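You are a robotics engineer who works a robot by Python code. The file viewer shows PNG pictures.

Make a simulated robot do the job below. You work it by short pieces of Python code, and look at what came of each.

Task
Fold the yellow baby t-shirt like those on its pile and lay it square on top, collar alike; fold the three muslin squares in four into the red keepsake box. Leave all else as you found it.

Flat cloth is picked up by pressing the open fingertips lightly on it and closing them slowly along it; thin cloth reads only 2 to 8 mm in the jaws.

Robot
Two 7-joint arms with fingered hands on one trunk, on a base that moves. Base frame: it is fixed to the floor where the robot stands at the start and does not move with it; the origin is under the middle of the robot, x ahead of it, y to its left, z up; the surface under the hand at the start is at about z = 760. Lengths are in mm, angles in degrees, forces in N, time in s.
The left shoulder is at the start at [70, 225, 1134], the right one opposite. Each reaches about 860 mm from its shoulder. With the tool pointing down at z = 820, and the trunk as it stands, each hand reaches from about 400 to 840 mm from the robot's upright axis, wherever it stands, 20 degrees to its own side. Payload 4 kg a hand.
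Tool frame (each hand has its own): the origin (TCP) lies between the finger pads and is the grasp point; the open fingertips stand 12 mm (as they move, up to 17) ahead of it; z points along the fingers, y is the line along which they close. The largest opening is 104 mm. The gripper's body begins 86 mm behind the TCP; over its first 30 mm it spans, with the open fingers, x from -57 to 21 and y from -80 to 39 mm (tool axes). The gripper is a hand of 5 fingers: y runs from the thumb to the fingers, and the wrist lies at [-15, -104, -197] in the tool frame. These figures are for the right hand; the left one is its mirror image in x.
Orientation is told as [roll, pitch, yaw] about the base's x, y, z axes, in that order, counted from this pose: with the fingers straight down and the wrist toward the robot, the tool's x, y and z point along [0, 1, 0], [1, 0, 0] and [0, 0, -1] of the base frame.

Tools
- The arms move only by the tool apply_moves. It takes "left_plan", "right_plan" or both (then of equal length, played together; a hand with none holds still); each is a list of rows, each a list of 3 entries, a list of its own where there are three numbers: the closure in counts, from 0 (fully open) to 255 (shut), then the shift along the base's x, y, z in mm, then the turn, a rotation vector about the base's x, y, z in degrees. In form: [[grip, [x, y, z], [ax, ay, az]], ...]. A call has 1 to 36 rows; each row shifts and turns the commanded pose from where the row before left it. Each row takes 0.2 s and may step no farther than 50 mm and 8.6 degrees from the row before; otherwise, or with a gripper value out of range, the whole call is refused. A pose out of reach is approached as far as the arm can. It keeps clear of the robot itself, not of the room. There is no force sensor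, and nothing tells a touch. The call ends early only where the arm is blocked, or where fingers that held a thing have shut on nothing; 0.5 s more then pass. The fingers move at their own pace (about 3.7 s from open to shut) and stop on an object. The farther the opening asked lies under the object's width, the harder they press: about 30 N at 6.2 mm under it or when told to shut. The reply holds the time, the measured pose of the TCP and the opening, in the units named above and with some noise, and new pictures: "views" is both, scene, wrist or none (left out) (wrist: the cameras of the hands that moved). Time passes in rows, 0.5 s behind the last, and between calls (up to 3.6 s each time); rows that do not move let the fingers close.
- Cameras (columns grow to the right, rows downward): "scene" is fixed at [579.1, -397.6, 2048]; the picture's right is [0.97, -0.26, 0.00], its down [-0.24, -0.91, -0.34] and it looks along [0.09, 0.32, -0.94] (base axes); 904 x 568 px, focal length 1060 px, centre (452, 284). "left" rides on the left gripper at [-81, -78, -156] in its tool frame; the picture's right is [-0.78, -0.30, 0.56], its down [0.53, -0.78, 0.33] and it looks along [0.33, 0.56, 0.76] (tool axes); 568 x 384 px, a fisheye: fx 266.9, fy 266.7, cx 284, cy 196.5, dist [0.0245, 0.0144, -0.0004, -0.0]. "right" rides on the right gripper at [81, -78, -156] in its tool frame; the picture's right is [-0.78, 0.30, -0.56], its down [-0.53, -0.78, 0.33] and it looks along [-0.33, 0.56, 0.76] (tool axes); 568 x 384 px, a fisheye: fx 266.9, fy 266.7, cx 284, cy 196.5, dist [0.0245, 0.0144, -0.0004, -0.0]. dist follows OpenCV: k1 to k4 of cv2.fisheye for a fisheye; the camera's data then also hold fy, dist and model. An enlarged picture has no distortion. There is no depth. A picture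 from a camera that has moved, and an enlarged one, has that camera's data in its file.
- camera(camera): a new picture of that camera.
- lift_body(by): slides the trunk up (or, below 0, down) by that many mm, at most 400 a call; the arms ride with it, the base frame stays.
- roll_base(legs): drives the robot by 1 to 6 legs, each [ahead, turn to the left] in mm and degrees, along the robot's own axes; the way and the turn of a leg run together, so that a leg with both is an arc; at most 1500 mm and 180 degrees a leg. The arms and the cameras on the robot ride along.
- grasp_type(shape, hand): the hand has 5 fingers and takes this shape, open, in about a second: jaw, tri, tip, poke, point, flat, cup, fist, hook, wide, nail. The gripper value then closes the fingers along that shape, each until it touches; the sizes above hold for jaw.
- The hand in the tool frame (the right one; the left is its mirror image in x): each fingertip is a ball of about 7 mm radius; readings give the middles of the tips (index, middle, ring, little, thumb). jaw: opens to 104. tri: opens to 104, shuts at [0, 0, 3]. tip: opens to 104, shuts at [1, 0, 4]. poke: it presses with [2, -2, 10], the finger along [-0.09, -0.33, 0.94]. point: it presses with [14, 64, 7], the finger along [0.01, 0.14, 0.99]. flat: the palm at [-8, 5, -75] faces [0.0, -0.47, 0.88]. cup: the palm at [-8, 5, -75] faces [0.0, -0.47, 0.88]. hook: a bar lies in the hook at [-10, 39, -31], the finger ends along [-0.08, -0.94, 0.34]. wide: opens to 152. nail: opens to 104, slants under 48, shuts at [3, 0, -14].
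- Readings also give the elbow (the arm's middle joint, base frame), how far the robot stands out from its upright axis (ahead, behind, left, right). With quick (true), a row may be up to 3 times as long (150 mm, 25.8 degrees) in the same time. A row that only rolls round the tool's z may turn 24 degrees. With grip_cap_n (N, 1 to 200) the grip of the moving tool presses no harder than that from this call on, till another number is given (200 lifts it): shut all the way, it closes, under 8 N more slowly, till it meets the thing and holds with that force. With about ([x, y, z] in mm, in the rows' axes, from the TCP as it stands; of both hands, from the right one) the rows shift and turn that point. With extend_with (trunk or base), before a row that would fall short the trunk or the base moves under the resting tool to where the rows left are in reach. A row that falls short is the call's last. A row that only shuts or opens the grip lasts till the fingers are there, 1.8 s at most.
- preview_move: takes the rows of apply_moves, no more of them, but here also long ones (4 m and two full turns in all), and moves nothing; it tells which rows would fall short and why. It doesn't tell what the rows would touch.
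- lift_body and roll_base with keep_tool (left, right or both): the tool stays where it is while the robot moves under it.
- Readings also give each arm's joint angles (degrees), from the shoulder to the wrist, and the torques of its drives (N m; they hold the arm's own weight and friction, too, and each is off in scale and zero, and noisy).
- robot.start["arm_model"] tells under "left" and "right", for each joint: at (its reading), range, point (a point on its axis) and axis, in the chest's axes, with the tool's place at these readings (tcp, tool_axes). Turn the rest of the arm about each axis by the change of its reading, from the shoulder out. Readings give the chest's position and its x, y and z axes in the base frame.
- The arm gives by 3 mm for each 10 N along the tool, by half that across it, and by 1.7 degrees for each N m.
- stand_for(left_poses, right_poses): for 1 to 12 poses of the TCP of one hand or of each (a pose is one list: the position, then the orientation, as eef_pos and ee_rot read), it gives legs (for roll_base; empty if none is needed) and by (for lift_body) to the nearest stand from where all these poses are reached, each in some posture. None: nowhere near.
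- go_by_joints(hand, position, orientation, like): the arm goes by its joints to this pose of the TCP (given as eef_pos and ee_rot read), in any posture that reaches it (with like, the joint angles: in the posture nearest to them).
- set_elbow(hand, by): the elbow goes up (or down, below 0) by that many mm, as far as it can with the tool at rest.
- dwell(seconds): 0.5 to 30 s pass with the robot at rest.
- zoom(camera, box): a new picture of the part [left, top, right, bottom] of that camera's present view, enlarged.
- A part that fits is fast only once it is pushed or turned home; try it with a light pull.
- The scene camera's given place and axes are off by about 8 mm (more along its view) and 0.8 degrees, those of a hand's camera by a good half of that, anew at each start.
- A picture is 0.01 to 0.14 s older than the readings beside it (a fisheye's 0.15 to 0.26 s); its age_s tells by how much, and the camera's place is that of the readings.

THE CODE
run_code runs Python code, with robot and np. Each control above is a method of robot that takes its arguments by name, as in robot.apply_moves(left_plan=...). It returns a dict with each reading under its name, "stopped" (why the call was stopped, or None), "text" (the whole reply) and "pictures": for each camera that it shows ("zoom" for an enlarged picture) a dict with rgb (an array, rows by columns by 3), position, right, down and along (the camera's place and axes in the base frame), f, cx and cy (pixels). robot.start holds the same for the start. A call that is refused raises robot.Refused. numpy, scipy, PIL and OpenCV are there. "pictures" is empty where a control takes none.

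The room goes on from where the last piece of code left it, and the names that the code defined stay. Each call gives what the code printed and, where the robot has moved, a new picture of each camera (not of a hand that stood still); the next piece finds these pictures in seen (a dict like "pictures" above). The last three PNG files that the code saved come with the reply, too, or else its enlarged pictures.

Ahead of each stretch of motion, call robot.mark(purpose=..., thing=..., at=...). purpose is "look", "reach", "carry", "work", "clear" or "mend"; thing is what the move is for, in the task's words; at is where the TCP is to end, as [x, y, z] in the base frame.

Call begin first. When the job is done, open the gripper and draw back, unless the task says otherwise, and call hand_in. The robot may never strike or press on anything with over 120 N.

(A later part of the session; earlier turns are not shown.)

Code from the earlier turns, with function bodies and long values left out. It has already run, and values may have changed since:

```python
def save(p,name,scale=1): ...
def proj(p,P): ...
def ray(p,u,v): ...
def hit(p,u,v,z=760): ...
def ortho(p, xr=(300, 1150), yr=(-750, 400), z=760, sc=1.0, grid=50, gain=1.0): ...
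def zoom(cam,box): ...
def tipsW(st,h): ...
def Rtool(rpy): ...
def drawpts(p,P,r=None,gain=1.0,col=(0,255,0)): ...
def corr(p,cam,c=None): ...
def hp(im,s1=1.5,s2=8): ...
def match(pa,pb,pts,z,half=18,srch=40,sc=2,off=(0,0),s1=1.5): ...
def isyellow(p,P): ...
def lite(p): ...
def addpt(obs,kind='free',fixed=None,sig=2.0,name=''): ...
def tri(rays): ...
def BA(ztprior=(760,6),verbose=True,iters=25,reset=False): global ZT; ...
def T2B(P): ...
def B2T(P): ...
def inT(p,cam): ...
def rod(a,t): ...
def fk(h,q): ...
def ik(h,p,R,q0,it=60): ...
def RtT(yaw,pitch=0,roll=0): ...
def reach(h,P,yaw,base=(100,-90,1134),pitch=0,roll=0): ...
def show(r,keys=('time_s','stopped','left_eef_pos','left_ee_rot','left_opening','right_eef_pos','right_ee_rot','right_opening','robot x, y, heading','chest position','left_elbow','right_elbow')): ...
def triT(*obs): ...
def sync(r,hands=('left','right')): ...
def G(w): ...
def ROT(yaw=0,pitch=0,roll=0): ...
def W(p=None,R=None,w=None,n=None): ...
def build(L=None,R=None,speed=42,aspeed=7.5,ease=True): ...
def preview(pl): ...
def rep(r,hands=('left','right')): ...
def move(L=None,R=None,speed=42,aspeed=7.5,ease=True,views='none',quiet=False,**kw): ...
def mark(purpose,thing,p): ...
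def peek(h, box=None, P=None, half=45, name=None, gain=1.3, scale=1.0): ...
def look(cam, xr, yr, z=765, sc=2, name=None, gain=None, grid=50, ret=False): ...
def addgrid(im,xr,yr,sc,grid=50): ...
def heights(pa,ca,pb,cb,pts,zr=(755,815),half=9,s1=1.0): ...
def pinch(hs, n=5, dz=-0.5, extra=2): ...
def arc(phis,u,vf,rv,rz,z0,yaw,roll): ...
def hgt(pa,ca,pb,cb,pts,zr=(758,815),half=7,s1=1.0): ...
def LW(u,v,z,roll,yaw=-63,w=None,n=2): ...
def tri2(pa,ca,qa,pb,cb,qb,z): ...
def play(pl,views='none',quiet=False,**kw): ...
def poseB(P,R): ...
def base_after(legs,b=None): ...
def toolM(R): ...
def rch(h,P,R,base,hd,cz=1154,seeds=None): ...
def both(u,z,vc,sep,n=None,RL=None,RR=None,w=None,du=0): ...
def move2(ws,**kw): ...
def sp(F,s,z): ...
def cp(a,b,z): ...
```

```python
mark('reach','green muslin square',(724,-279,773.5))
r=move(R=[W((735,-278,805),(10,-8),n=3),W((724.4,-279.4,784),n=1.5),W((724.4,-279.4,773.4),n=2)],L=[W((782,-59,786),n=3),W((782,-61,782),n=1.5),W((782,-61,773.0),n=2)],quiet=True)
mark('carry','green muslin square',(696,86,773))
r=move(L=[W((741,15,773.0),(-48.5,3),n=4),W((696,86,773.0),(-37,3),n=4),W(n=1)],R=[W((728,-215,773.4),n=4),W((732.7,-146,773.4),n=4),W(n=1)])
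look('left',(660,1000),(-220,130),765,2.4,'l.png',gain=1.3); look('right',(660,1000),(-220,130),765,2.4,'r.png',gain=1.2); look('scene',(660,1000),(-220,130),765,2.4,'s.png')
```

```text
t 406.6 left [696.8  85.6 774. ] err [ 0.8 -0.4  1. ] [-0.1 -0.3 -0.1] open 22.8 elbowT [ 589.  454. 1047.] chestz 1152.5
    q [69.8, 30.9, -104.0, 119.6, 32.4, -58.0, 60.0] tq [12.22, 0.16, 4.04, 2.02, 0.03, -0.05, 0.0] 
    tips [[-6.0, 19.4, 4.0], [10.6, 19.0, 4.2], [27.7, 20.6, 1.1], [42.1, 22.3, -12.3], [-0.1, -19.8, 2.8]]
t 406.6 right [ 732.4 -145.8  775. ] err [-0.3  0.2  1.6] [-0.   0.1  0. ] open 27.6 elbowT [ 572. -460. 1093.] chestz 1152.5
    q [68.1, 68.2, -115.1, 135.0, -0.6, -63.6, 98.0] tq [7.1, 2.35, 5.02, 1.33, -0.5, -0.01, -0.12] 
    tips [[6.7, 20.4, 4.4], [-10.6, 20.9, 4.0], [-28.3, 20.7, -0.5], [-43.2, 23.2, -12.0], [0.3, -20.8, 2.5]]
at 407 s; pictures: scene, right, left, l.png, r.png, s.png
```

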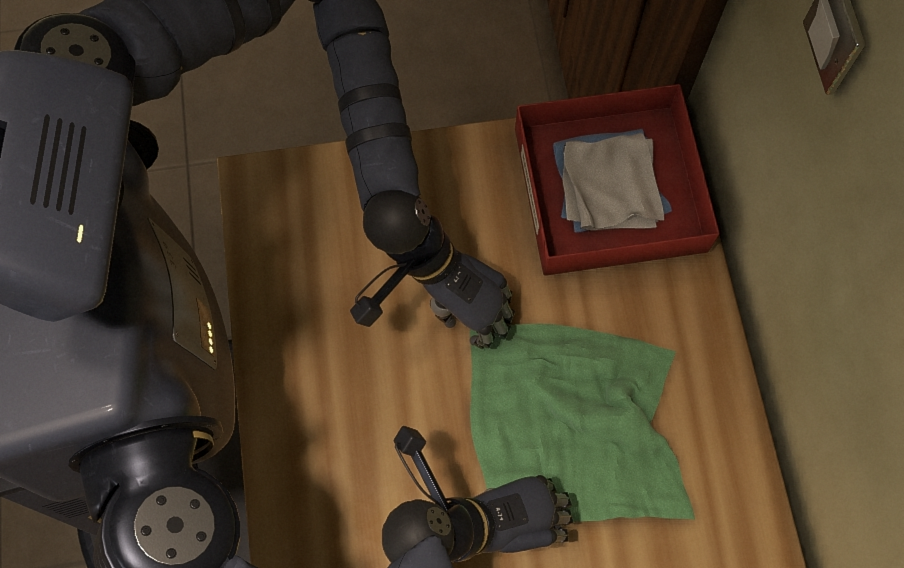

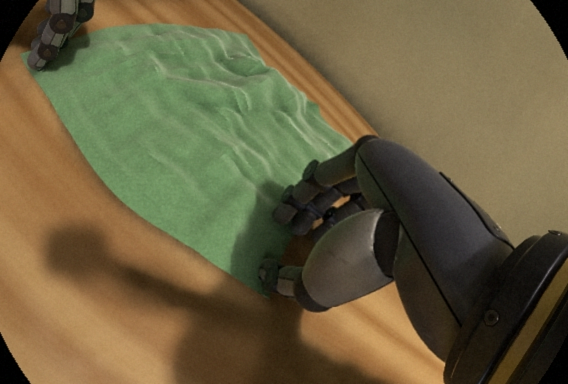

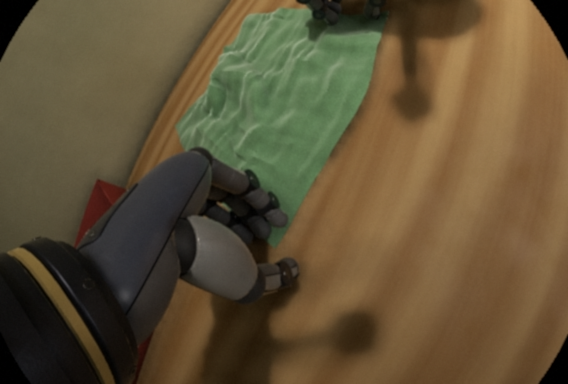

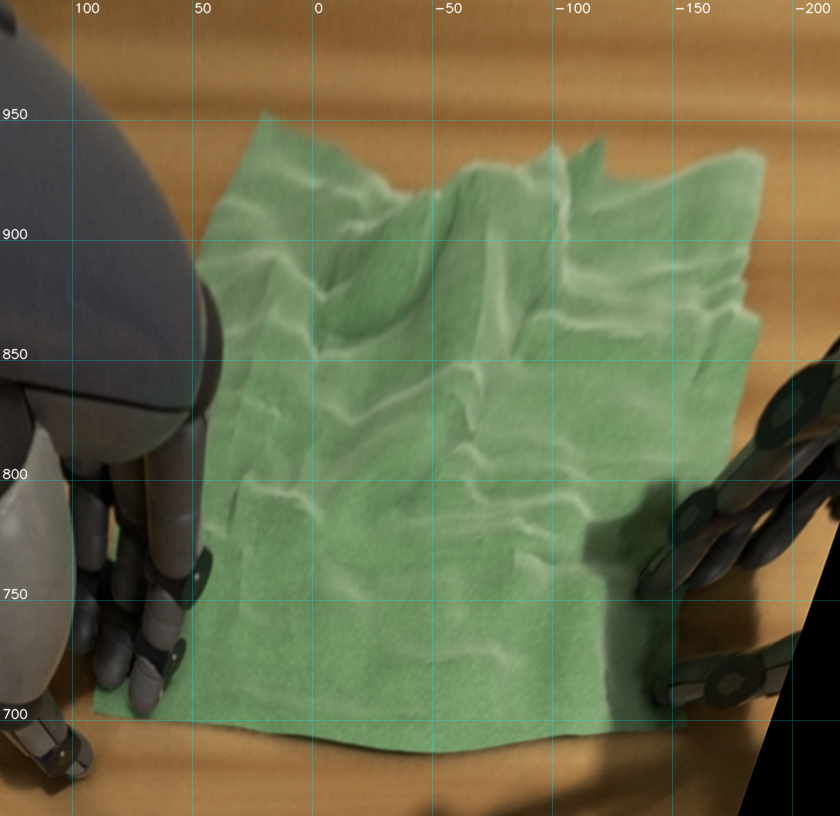

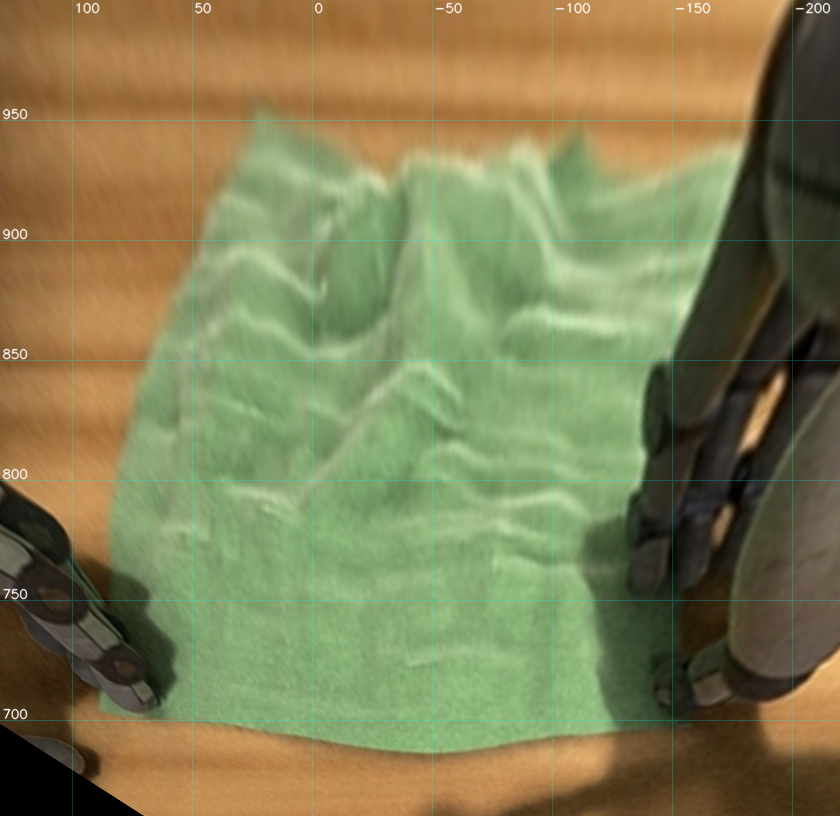

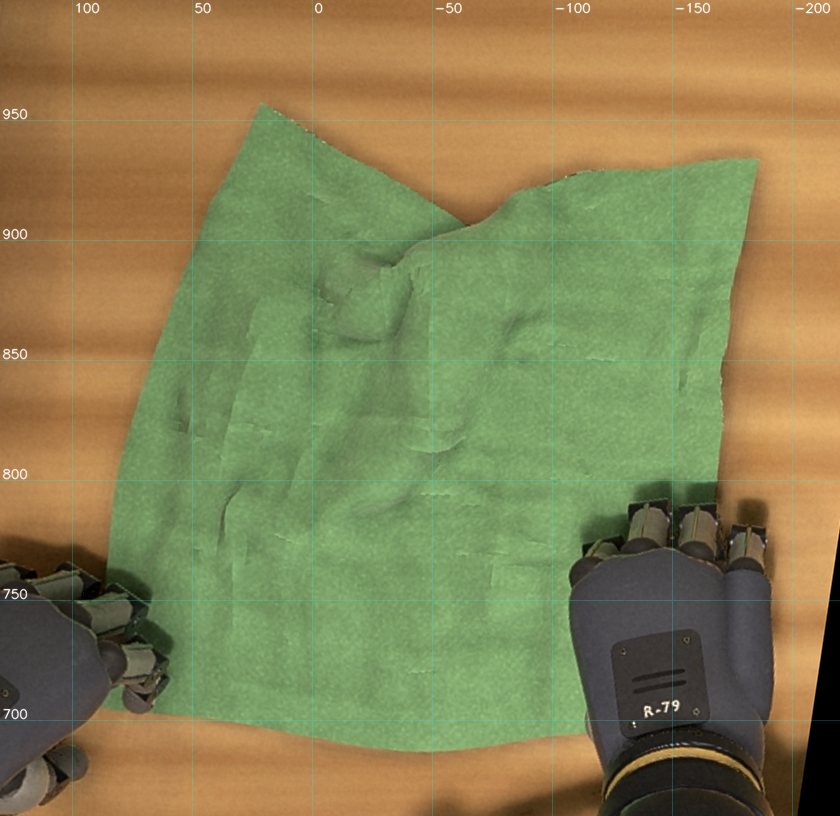

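```python
mark('work','green muslin square',(924,80,773))
r=move(L=[W((700,85,798),n=1.5),W((810,55,820),(-30,3)),W((912,22,798),(-25,3)),W((918.5,21,783),n=1.5),W((918.5,21,773.0),n=2)],quiet=True)
r=move(L=[W((924,80,773.0),(-3,3),n=5),W(n=1)])
look('left',(660,1000),(-220,130),765,2.4,'l.png',gain=1.3); look('right',(660,1000),(-220,130),765,2.4,'r.png',gain=1.2); look('scene',(660,1000),(-220,130),765,2.4,'s.png')
```

```text
t 411.1 left [924.5  78.9 774. ] err [ 0.5 -1.1  1. ] [-0.1 -0.3  0.1] open 23.7 elbowT [ 646.  337. 1054.] chestz 1153.9
    q [72.6, 8.3, -96.1, 69.9, 44.6, -58.2, 65.7] tq [15.9, -0.45, 4.35, 0.7, -0.26, 0.03, 0.1] 
    tips [[-5.7, 19.3, 4.0], [11.0, 18.8, 3.0], [27.7, 20.6, 1.1], [42.2, 21.5, -12.1], [-0.1, -19.8, 2.8]]
at 411 s; pictures: scene, left, l.png, r.png, s.png
```

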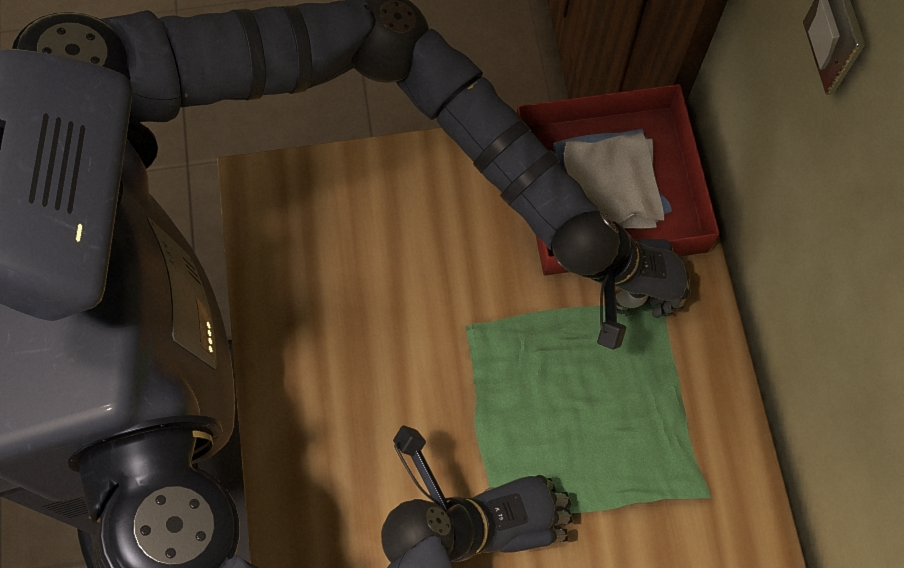

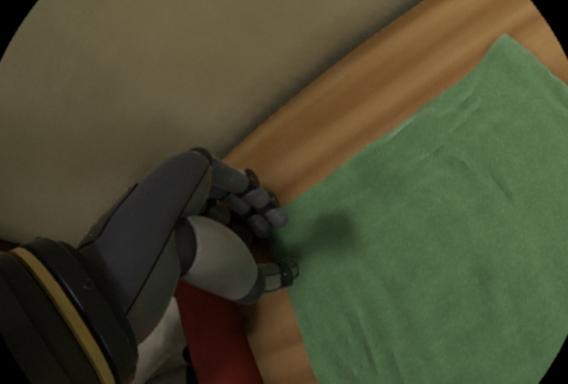

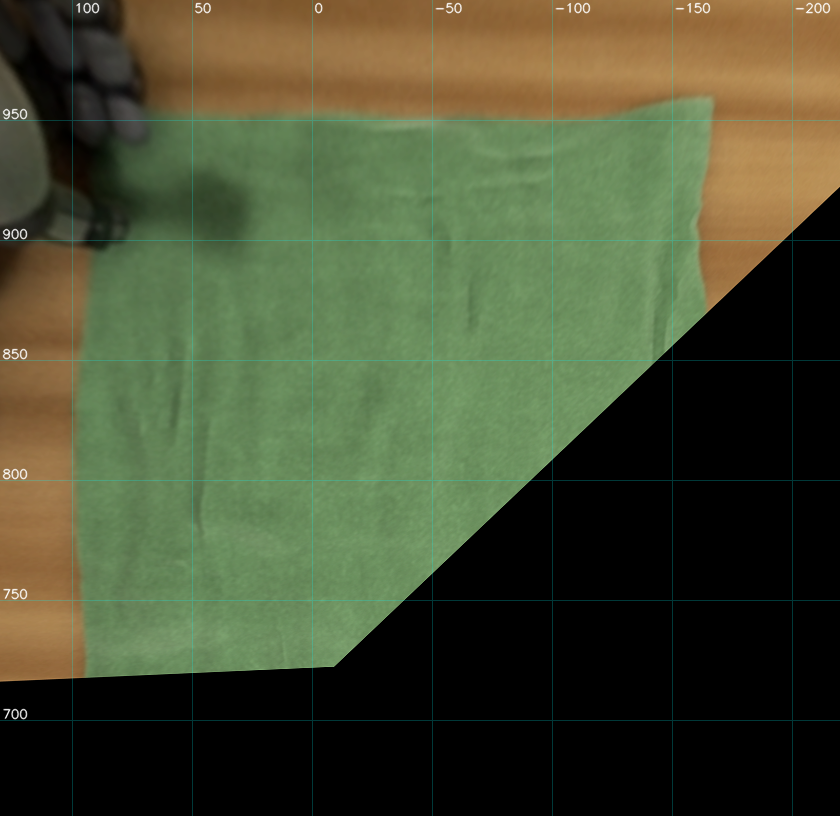

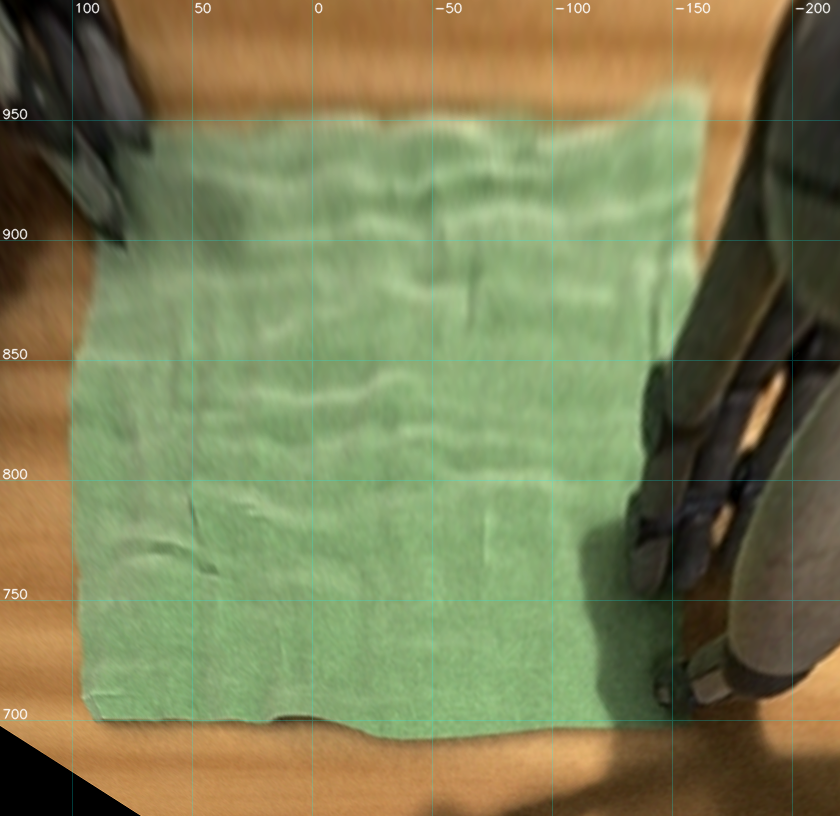

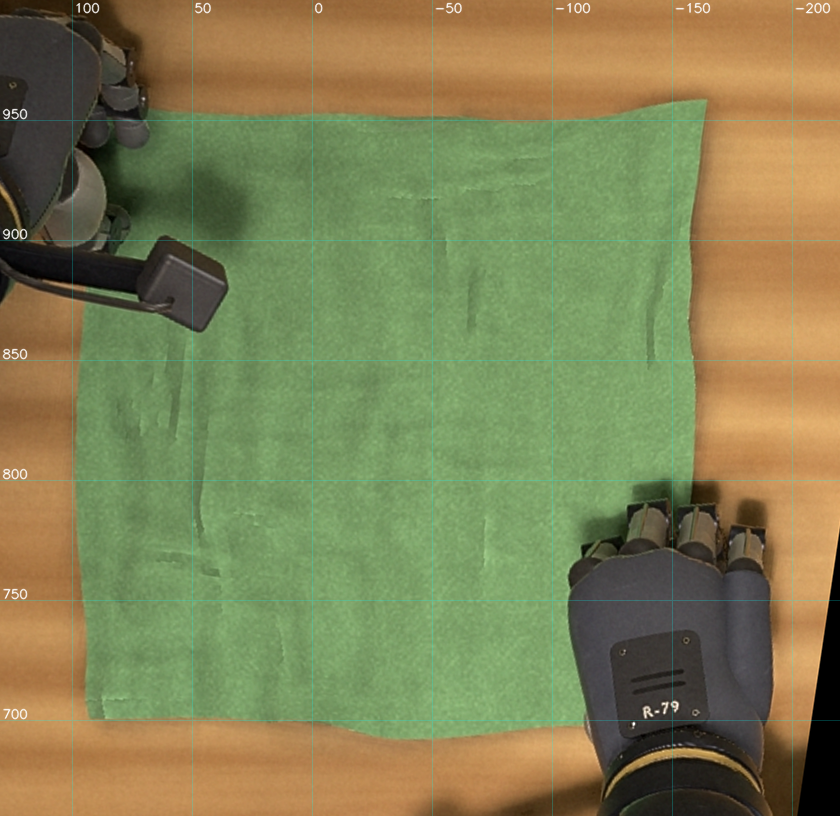

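```python
mark('reach','green muslin square',(828,76,770.6))
r=move(L=[W((920,79,792),n=1.5),W((865,77,800),(-3,0),w=46,n=3),W((829,76,786),(-3,-0.25),n=3),W((828,76,770.6),n=3),W(n=1)],
       R=[W((737,-145,792),n=1.5),W((790,-140,800),(4,-2),w=46,n=3),W((827,-138,786),(3,-0.7),n=3),W((828,-138,770.6),n=3),W(n=1)])
r=pinch({'left':0,'right':0},n=8)
look('scene',(660,1000),(-220,130),765,2.4,'s.png')
zl=peek('left',P=(828,-138,770),half=45,name='l.png',gain=1.7,scale=1.2)
zr=peek('right',P=(828,76,770),half=45,name='r.png',gain=1.4,scale=1.2)
```

```text
t 413.6 left [829.1  75.8 772.6] err [ 1.1 -0.2  2. ] [-0.  -0.2  0.2] open 45.8 elbowT [ 629.  381. 1045.] chestz 1153.5
    q [70.9, 16.5, -100.0, 95.9, 31.4, -69.1, 83.9] tq [13.78, -0.88, 4.36, 1.49, 0.0, -0.05, 0.01] 
    tips [[-5.6, 29.6, 4.0], [12.1, 29.4, 3.9], [27.6, 29.7, -0.2], [42.4, 32.5, -11.5], [-0.5, -30.5, 3.0]]
t 413.6 right [ 828.6 -137.7  772.8] err [0.6 0.3 2.2] [ 0.2 -0.2 -0.2] open 43.9 elbowT [ 624. -423. 1099.] chestz 1153.5
    q [75.4, 58.0, -109.0, 117.0, 25.3, -59.6, 90.5] tq [11.51, 1.57, 6.15, 0.3, -0.33, -0.08, -0.23] 
    tips [[5.6, 29.5, 4.4], [-10.9, 31.4, 3.6], [-27.7, 30.2, -0.7], [-42.9, 32.5, -11.7], [0.5, -30.4, 3.1]]
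t 417.8 left [829.   75.1 773.1] err [ 1.  -0.9  3. ] [-0.  -0.2  0.2] open 0.0 elbowT [ 630.  382. 1045.] chestz 1153.3
    q [70.9, 16.4, -100.0, 95.8, 31.4, -69.2, 83.9] tq [11.59, -1.01, 3.79, 0.36, -0.02, 0.21, 0.05] 
    tips [[-7.4, 4.9, 5.3], [10.8, -0.1, 4.4], [27.7, 0.0, 1.6], [43.3, 1.4, -10.9], [-1.8, -6.3, 4.3]]
t 417.8 right [ 828.3 -136.6  773.2] err [0.3 1.4 3.1] [ 0.3 -0.5 -0.2] open 0.0 elbowT [ 624. -423. 1099.] chestz 1153.3
    q [75.3, 58.0, -109.0, 117.1, 24.9, -59.7, 90.7] tq [10.06, 2.15, 5.19, 0.0, -0.18, -0.18, -0.16] 
    tips [[6.7, 4.3, 5.4], [-13.4, -0.1, 4.0], [-27.2, 0.4, -0.4], [-42.7, 1.1, -11.8], [-0.9, -5.5, 3.7]]
at 418 s; pictures: scene, right, left, s.png, l.png, r.png
```

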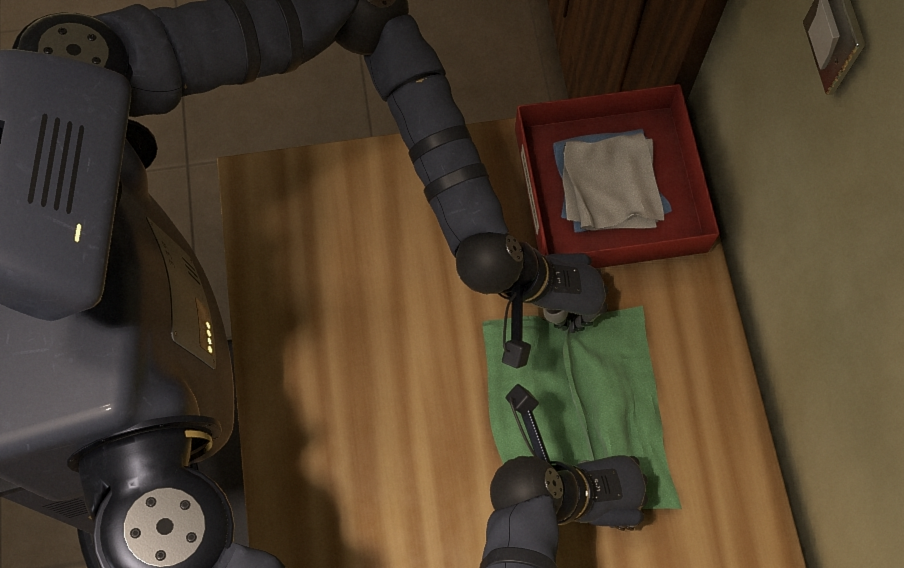

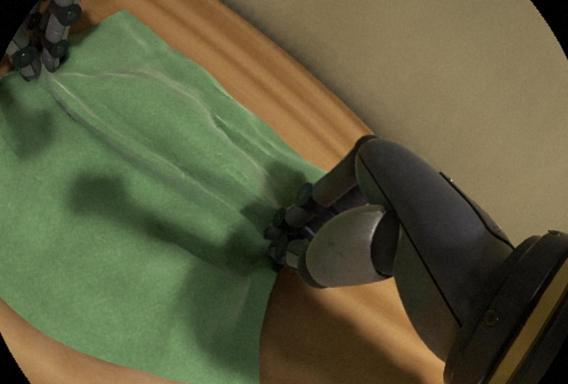

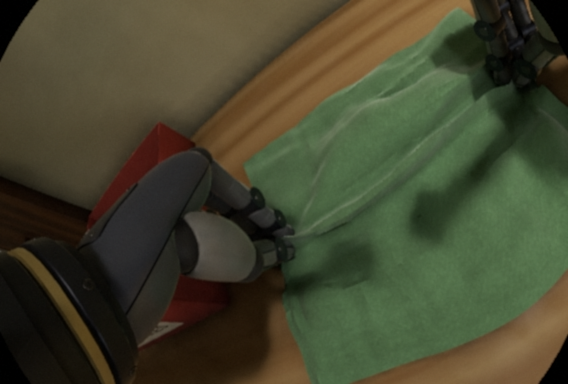

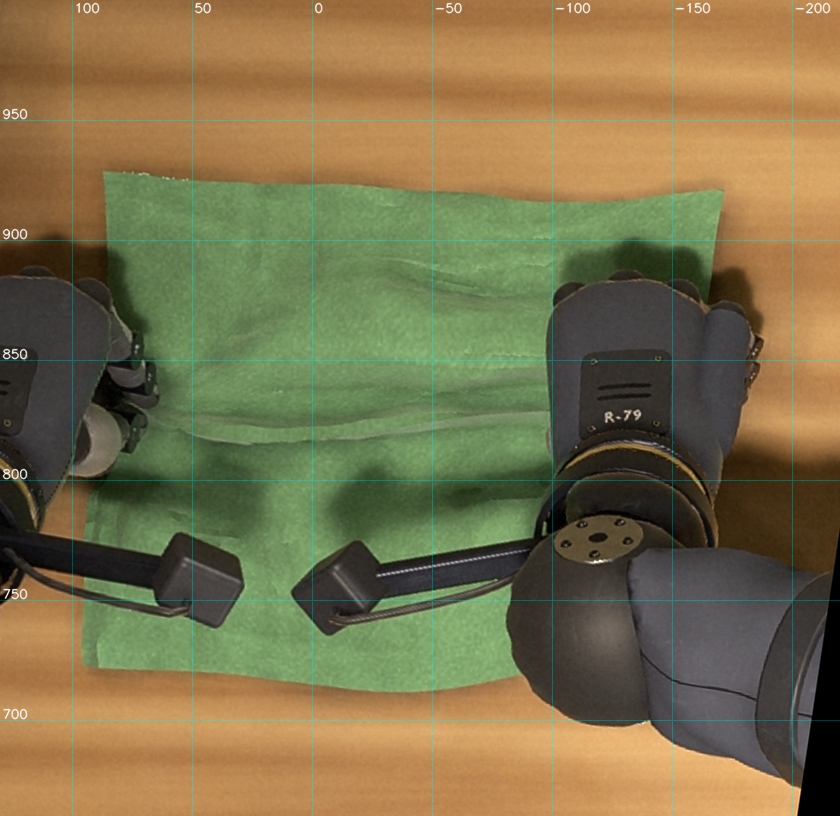

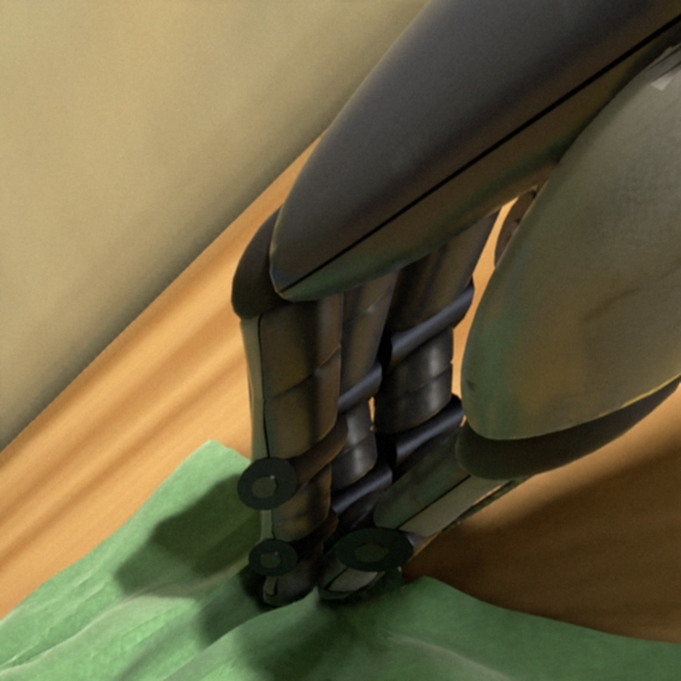

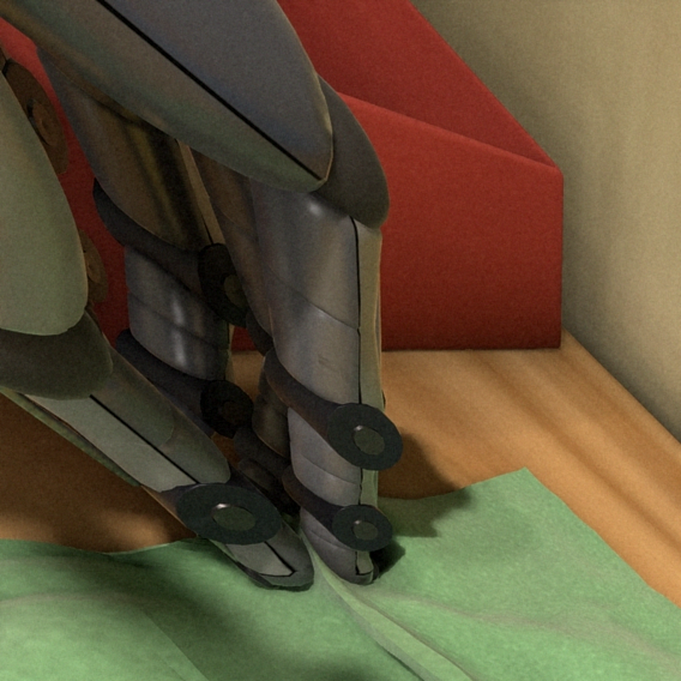

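```python
mark('work','green muslin square',(832,75,805))
r=move2([both(831,805,-31,211.5,n=3,RL=(-4,0),RR=(4,0)),(W(n=1),W(n=1))])
zl=peek('left',P=(831,-130,795),half=55,name='l.png',gain=1.7,scale=1.2)
zr=peek('right',P=(831,68,795),half=55,name='r.png',gain=1.4,scale=1.2)
```

```text
t 418.8 left [831.5  74.2 803.7] err [ 0.5 -0.6 -1.3] [ 0.1 -0.   0. ] open 0.0 elbowT [ 634.  386. 1061.] chestz 1152.8
    q [73.8, 17.3, -97.9, 98.4, 35.5, -71.0, 81.2] tq [16.49, -1.34, 6.26, 1.54, -0.42, 0.14, 0.05] 
    tips [[-7.3, 5.2, 4.7], [10.6, -0.6, 4.3], [27.7, 0.0, 1.6], [43.3, 1.4, -10.9], [-1.8, -6.3, 4.3]]
t 418.8 right [ 831.5 -137.1  804.5] err [ 0.5 -0.4 -0.5] [ 0.  -0.1 -0.2] open 0.0 elbowT [ 623. -427. 1118.] chestz 1152.8
    q [81.1, 59.5, -109.3, 119.5, 31.8, -60.7, 86.2] tq [13.3, 1.54, 8.39, 0.69, -0.68, 0.0, -0.17] 
    tips [[6.7, 4.3, 5.4], [-13.4, -0.1, 4.0], [-27.2, 0.4, -0.4], [-42.7, 1.1, -11.8], [-0.9, -5.5, 3.7]]
at 419 s; pictures: scene, right, left, l.png, r.png
```

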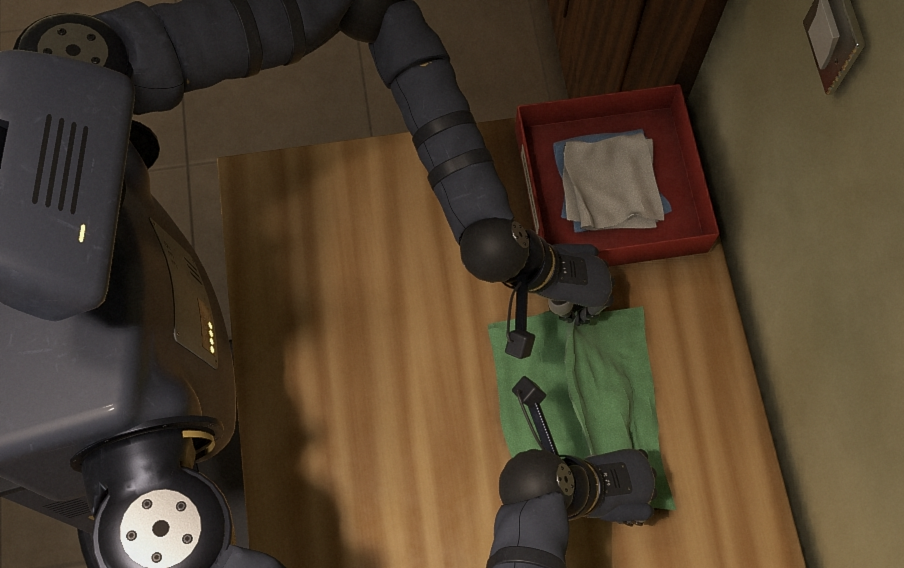

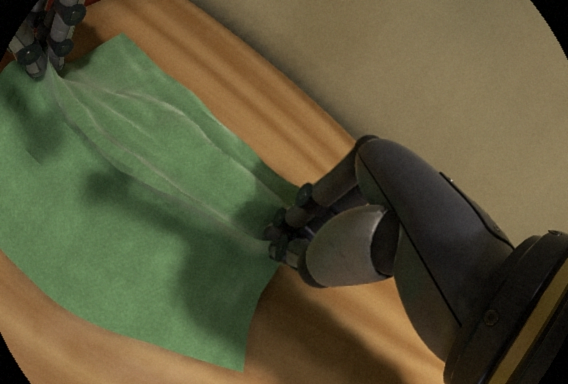

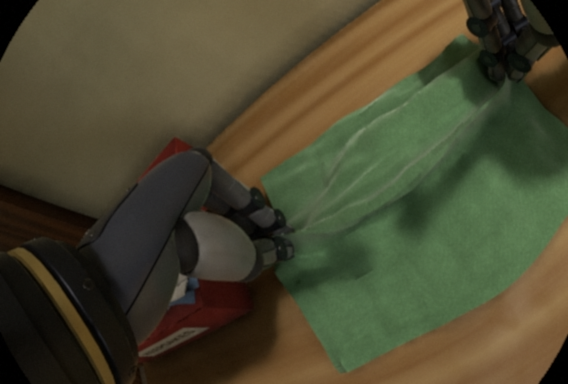

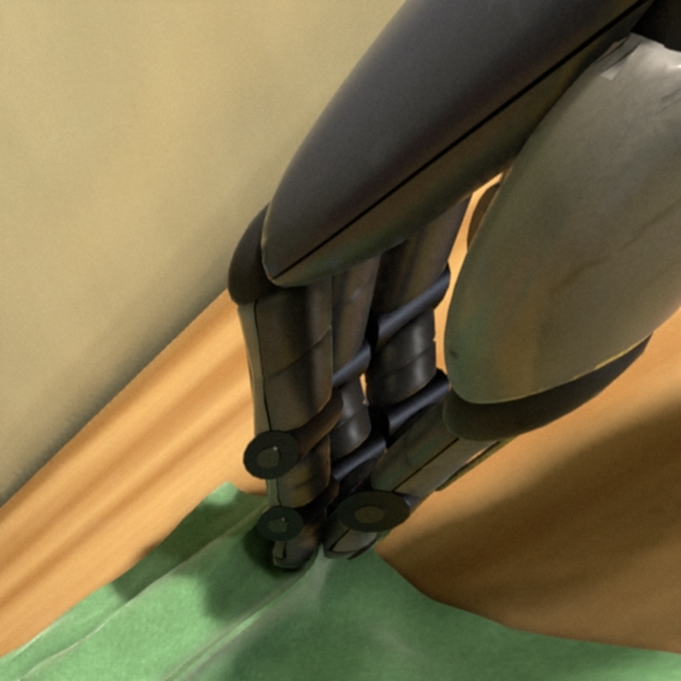

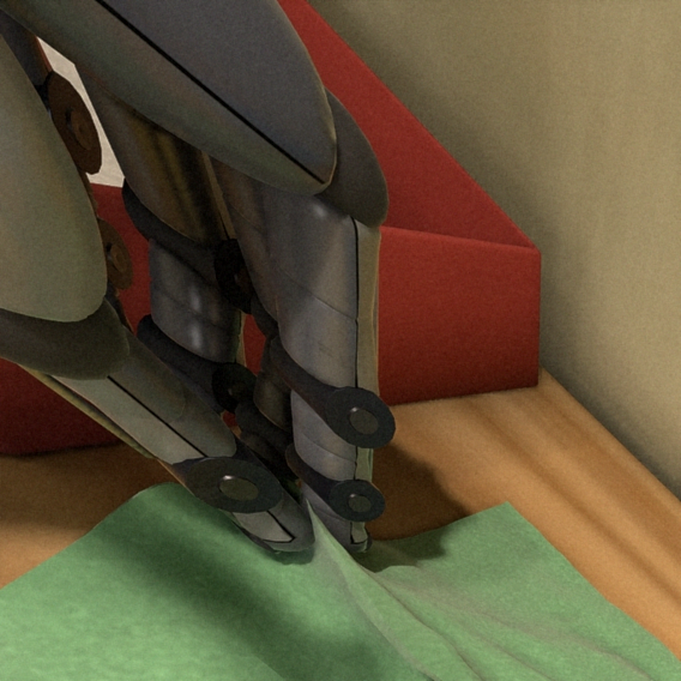

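```python
mark('work','green muslin square',(895,70,902))
r=move2([both(848,855,-33,211.5,n=2),both(895,902,-36,211.5,n=3),(W(n=1),W(n=1))])
zl=peek('left',P=(895,-60,830),half=130,name='l.png',gain=1.5,scale=1.3)
zr=peek('right',P=(895,-10,830),half=130,name='r.png',gain=1.2,scale=1.3)
zs=peek('scene',P=(895,-36,830),half=110,name='s.png',gain=1.4,scale=1.0)
```

```text
t 420.5 left [895.3  69.4 900.3] err [ 0.3 -0.3 -1.7] [ 0.1 -0.   0. ] open 0.0 elbowT [ 652.  368. 1115.] chestz 1156.8
    q [82.7, 13.6, -90.8, 88.3, 48.7, -71.8, 69.2] tq [17.72, -0.92, 6.55, 0.37, -0.45, 0.33, 0.12] 
    tips [[-7.3, 5.2, 4.7], [10.6, -0.6, 4.3], [27.7, 0.0, 1.6], [43.3, 1.4, -10.9], [-1.8, -4.4, 2.7]]
t 420.5 right [ 895.9 -141.6  902.1] err [0.9 0.1 0.1] [ 0.  -0.1 -0.2] open 0.0 elbowT [ 631. -422. 1159.] chestz 1156.8
    q [92.1, 58.4, -103.1, 111.8, 51.5, -62.3, 70.2] tq [14.26, -0.23, 9.05, -0.43, -0.75, 0.16, -0.14] 
    tips [[6.7, 4.3, 5.4], [-13.4, -0.1, 4.0], [-27.2, 0.4, -0.4], [-42.7, 1.1, -11.8], [-0.9, -5.5, 3.7]]
at 421 s; pictures: scene, right, left, l.png, r.png, s.png
```

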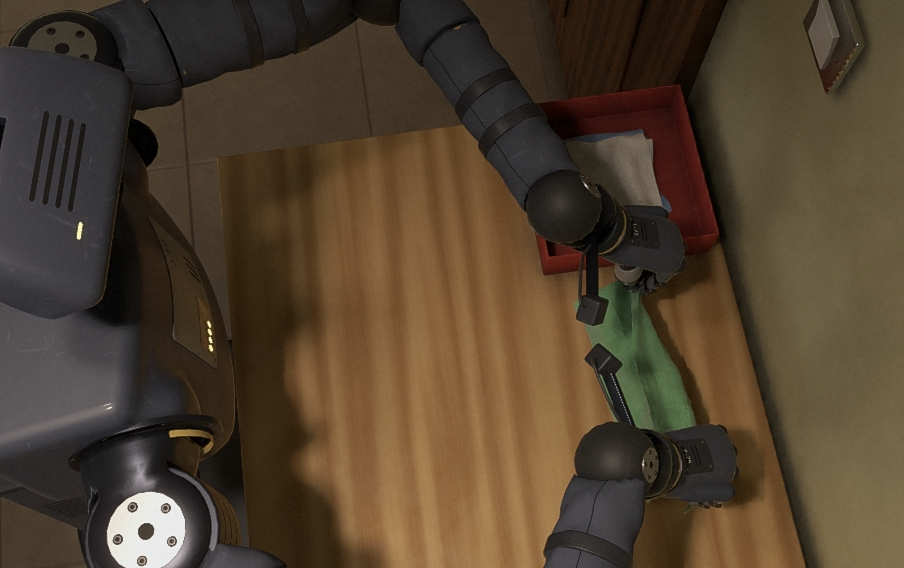

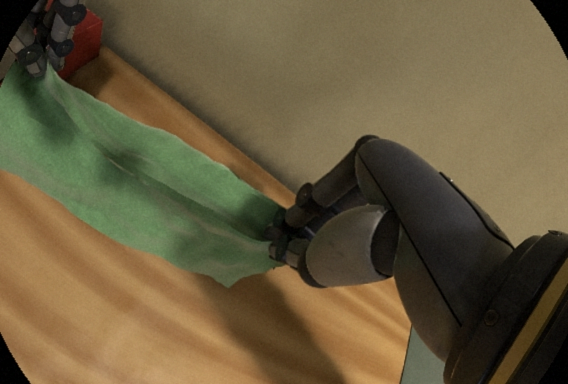

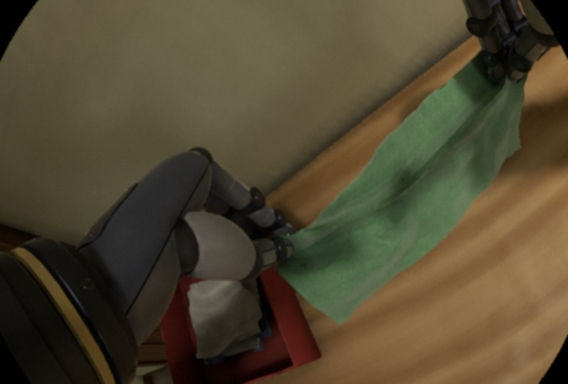

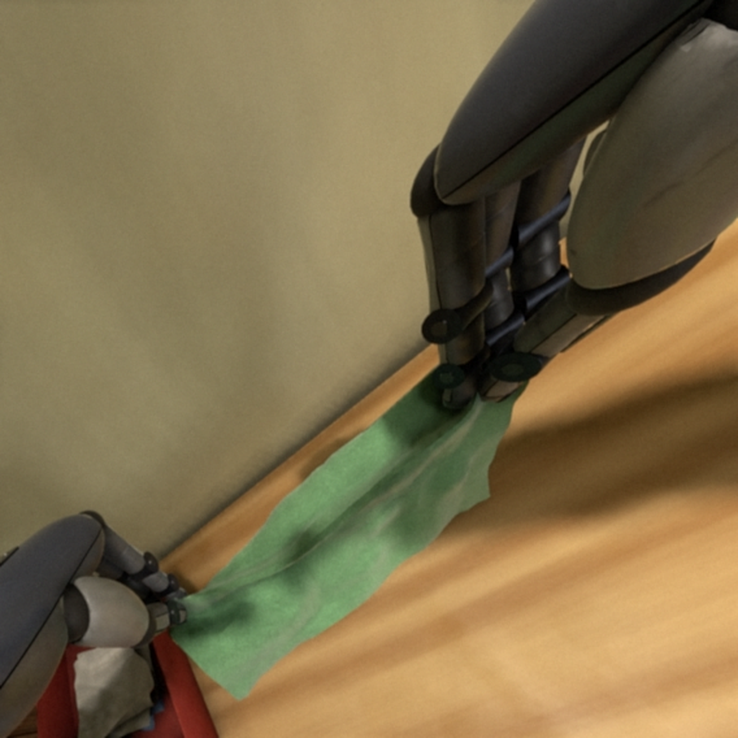

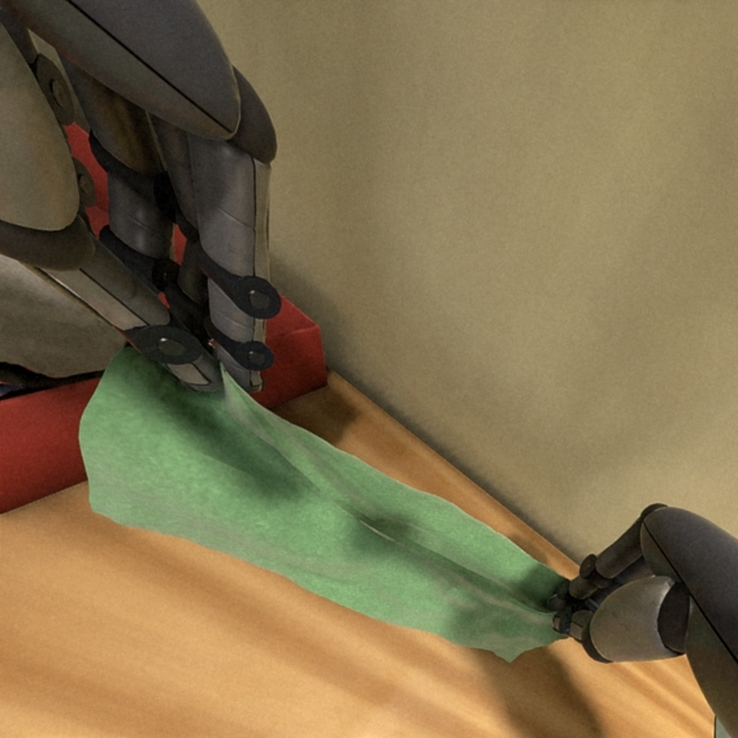

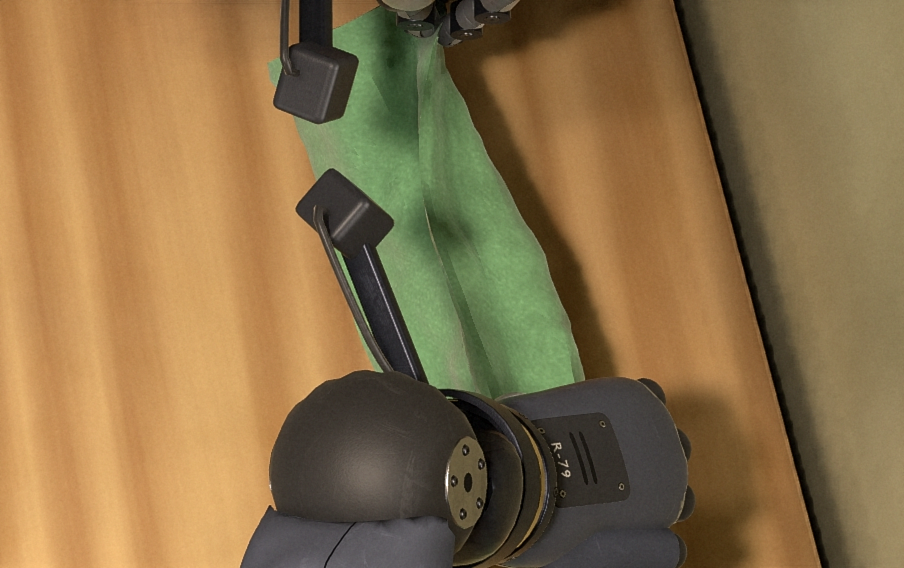

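```python
mark('work','green muslin square',(738,70,783))
RL=(-4,-25);RR=(4,-25)
ws=[both(885,893,-36,211.5,RL=(-4,-16),RR=(4,-16)),both(858,872,-36,211.5,RL=RL,RR=RR),both(820,852,-36,211.5),both(783,826,-36,211.5),both(755,800,-36,211.5),both(738,783,-36,211.5),(W(n=1),W(n=1))]
pl=build(*zip(*ws),speed=30)
t=robot.preview_move(**{h+'_plan':v['rows'] for h,v in pl.items()})['text']; print(t[:200])
if t.startswith('every'):
    r=play(pl)
    look('left',(670,900),(-200,120),765,2.8,'l.png',gain=1.3); look('right',(670,900),(-200,120),765,2.8,'r.png',gain=1.2); look('scene',(670,900),(-200,120),765,2.8,'s.png')
```

```text
every row is in reach
left fingertips at the last pose, as now bent (base frame): [[747.0, -25.0, 779.0], [745.0, -6.0, 778.0], [747.0, 11.0, 781.0], [745.0, 27.0, 793.0], [738.0, -18.0, 777.0]]
right
t 423.8 left [738.1  69.1 781.3] err [ 0.1 -0.6 -1.7] [-0.  -0.1  0. ] open 0.0 elbowT [600. 394. 996.] chestz 1153.6
    q [61.7, 19.2, -112.7, 117.8, -11.0, -89.7, 104.2] tq [12.16, -0.67, 4.76, 3.72, -0.57, -0.12, 0.08] 
    tips [[-7.3, 5.2, 4.7], [10.6, -0.6, 4.3], [27.7, 0.0, 1.6], [43.3, 1.4, -10.9], [-1.8, -4.4, 2.7]]
t 423.8 right [ 737.9 -141.6  782. ] err [-0.1  0.1 -1. ] [-0.1 -0.  -0.3] open 0.0 elbowT [ 579. -445. 1057.] chestz 1153.6
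    q [57.8, 62.8, -117.2, 134.7, -27.4, -81.2, 112.3] tq [9.25, 4.62, 5.37, 2.26, -0.93, -0.43, -0.22] 
    tips [[6.7, 4.0, 4.9], [-13.4, -0.1, 4.0], [-27.2, 0.4, -0.4], [-42.7, 1.1, -11.8], [-0.9, -5.5, 3.7]]
at 424 s; pictures: scene, right, left, l.png, r.png, s.png
```

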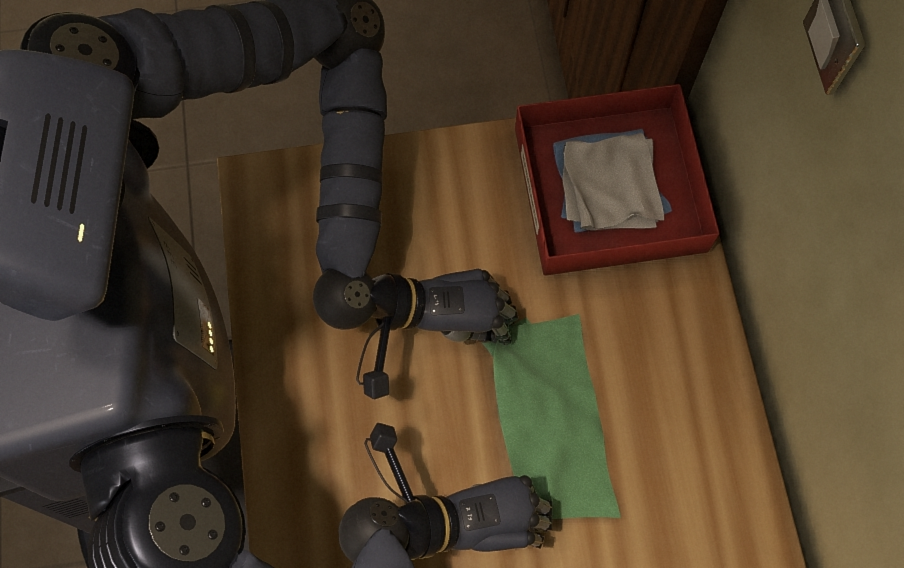

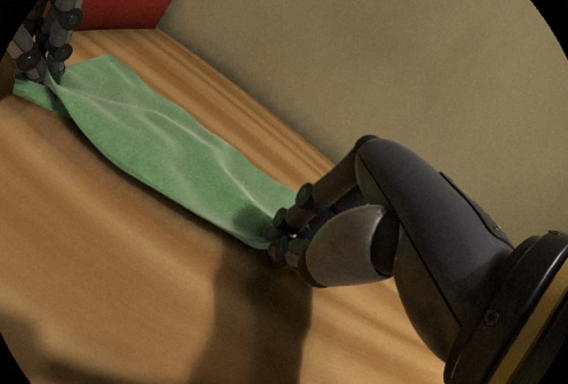

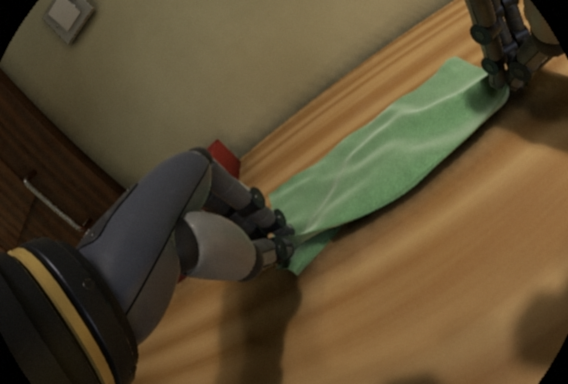

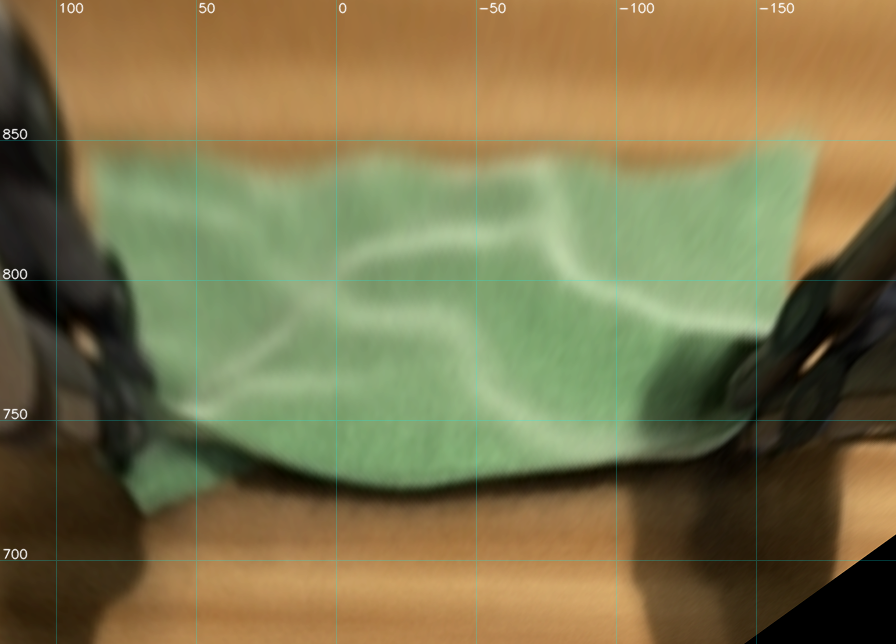

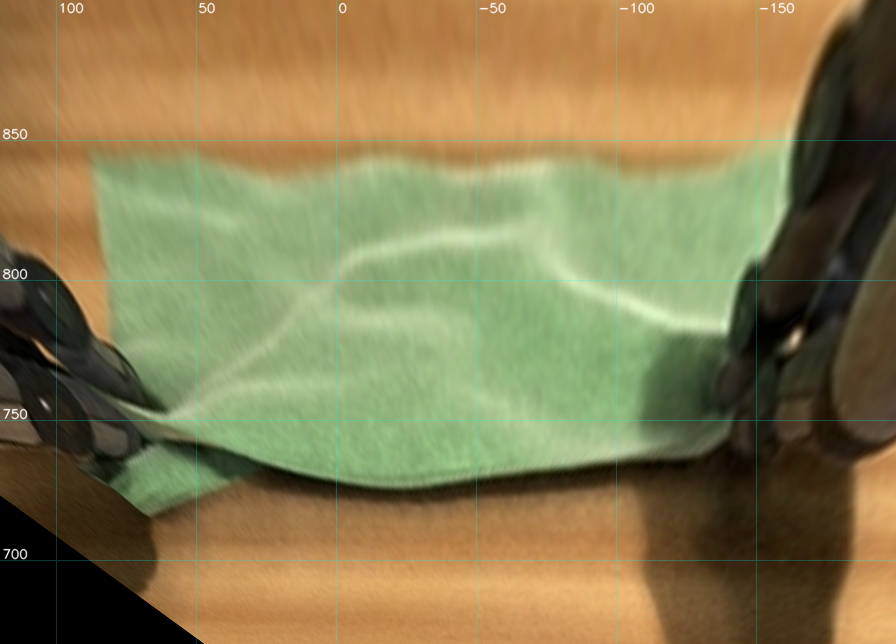

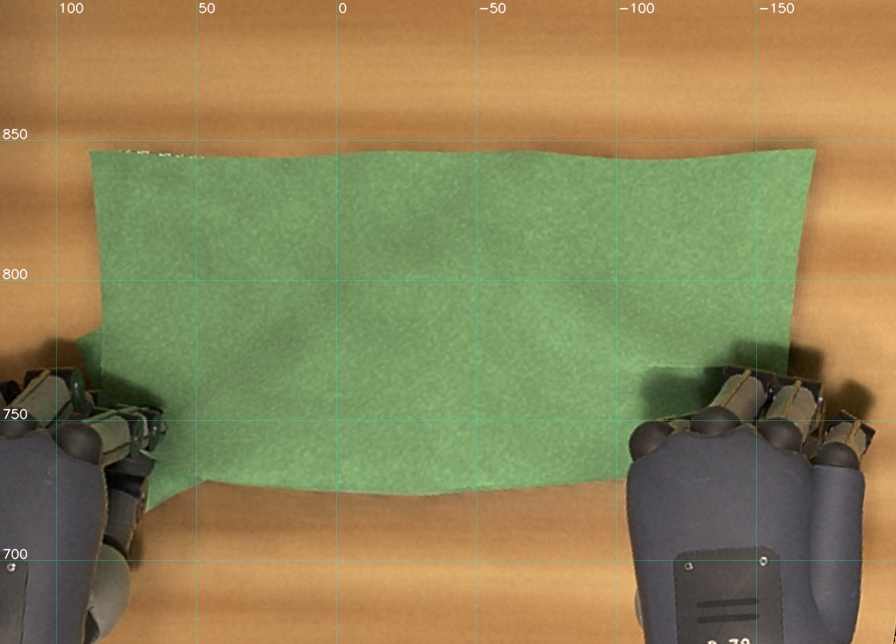

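```python
mark('mend','green muslin square',(925,91,900))
ws=[both(745,830,-36,211.5,RL=(-4,-14),RR=(4,-14)),both(765,885,-34,211.5,RL=(-4,-4),RR=(4,-4)),both(830,912,-26,211.5),both(925,900,-15,211.5,RL=(-4,-12),RR=(4,-12)),(W(n=1),W(n=1))]
pl=build(*zip(*ws),speed=34)
t=robot.preview_move(**{h+'_plan':v['rows'] for h,v in pl.items()})['text']; print(t[:200])
if t.startswith('every'):
    r=play(pl)
    zl=peek('left',P=(925,-15,830),half=140,name='l.png',gain=1.5,scale=1.4)
    zr=peek('right',P=(925,15,830),half=140,name='r.png',gain=1.2,scale=1.4)
    zs=peek('scene',P=(925,-15,830),half=120,name='s.png',gain=1.4,scale=1.1)
```

```text
every row is in reach
left fingertips at the last pose, as now bent (base frame): [[935.0, -25.0, 895.0], [932.0, -7.0, 895.0], [935.0, 10.0, 898.0], [936.0, 25.0, 910.0], [925.0, -18.0, 895.0]]
right
t 426.3 left [925.2  90.3 898.3] err [ 0.2 -0.4 -1.7] [0.  0.1 0.1] open 0.0 elbowT [ 639.  390. 1090.] chestz 1154.1
    q [78.4, 17.7, -89.8, 91.7, 32.6, -67.3, 73.2] tq [17.48, -1.18, 6.68, 0.69, -0.59, 0.35, 0.09] 
    tips [[-7.3, 5.2, 4.7], [10.6, -0.6, 4.3], [27.7, 0.0, 1.6], [43.3, 1.4, -10.9], [-1.8, -4.4, 2.7]]
t 426.3 right [ 924.9 -120.1  899.6] err [-0.1  0.7 -0.4] [-0.   0.1  0.1] open 0.0 elbowT [ 640. -413. 1139.] chestz 1154.1
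    q [86.7, 56.0, -101.1, 112.5, 33.5, -60.7, 80.1] tq [14.65, 1.0, 9.75, -0.08, -0.99, 0.05, -0.12] 
    tips [[7.3, 3.8, 4.5], [-13.4, -0.1, 4.0], [-27.2, 0.4, -0.4], [-42.7, 1.1, -11.8], [-0.4, -3.7, 1.9]]
at 427 s; pictures: scene, right, left, l.png, r.png, s.png
```

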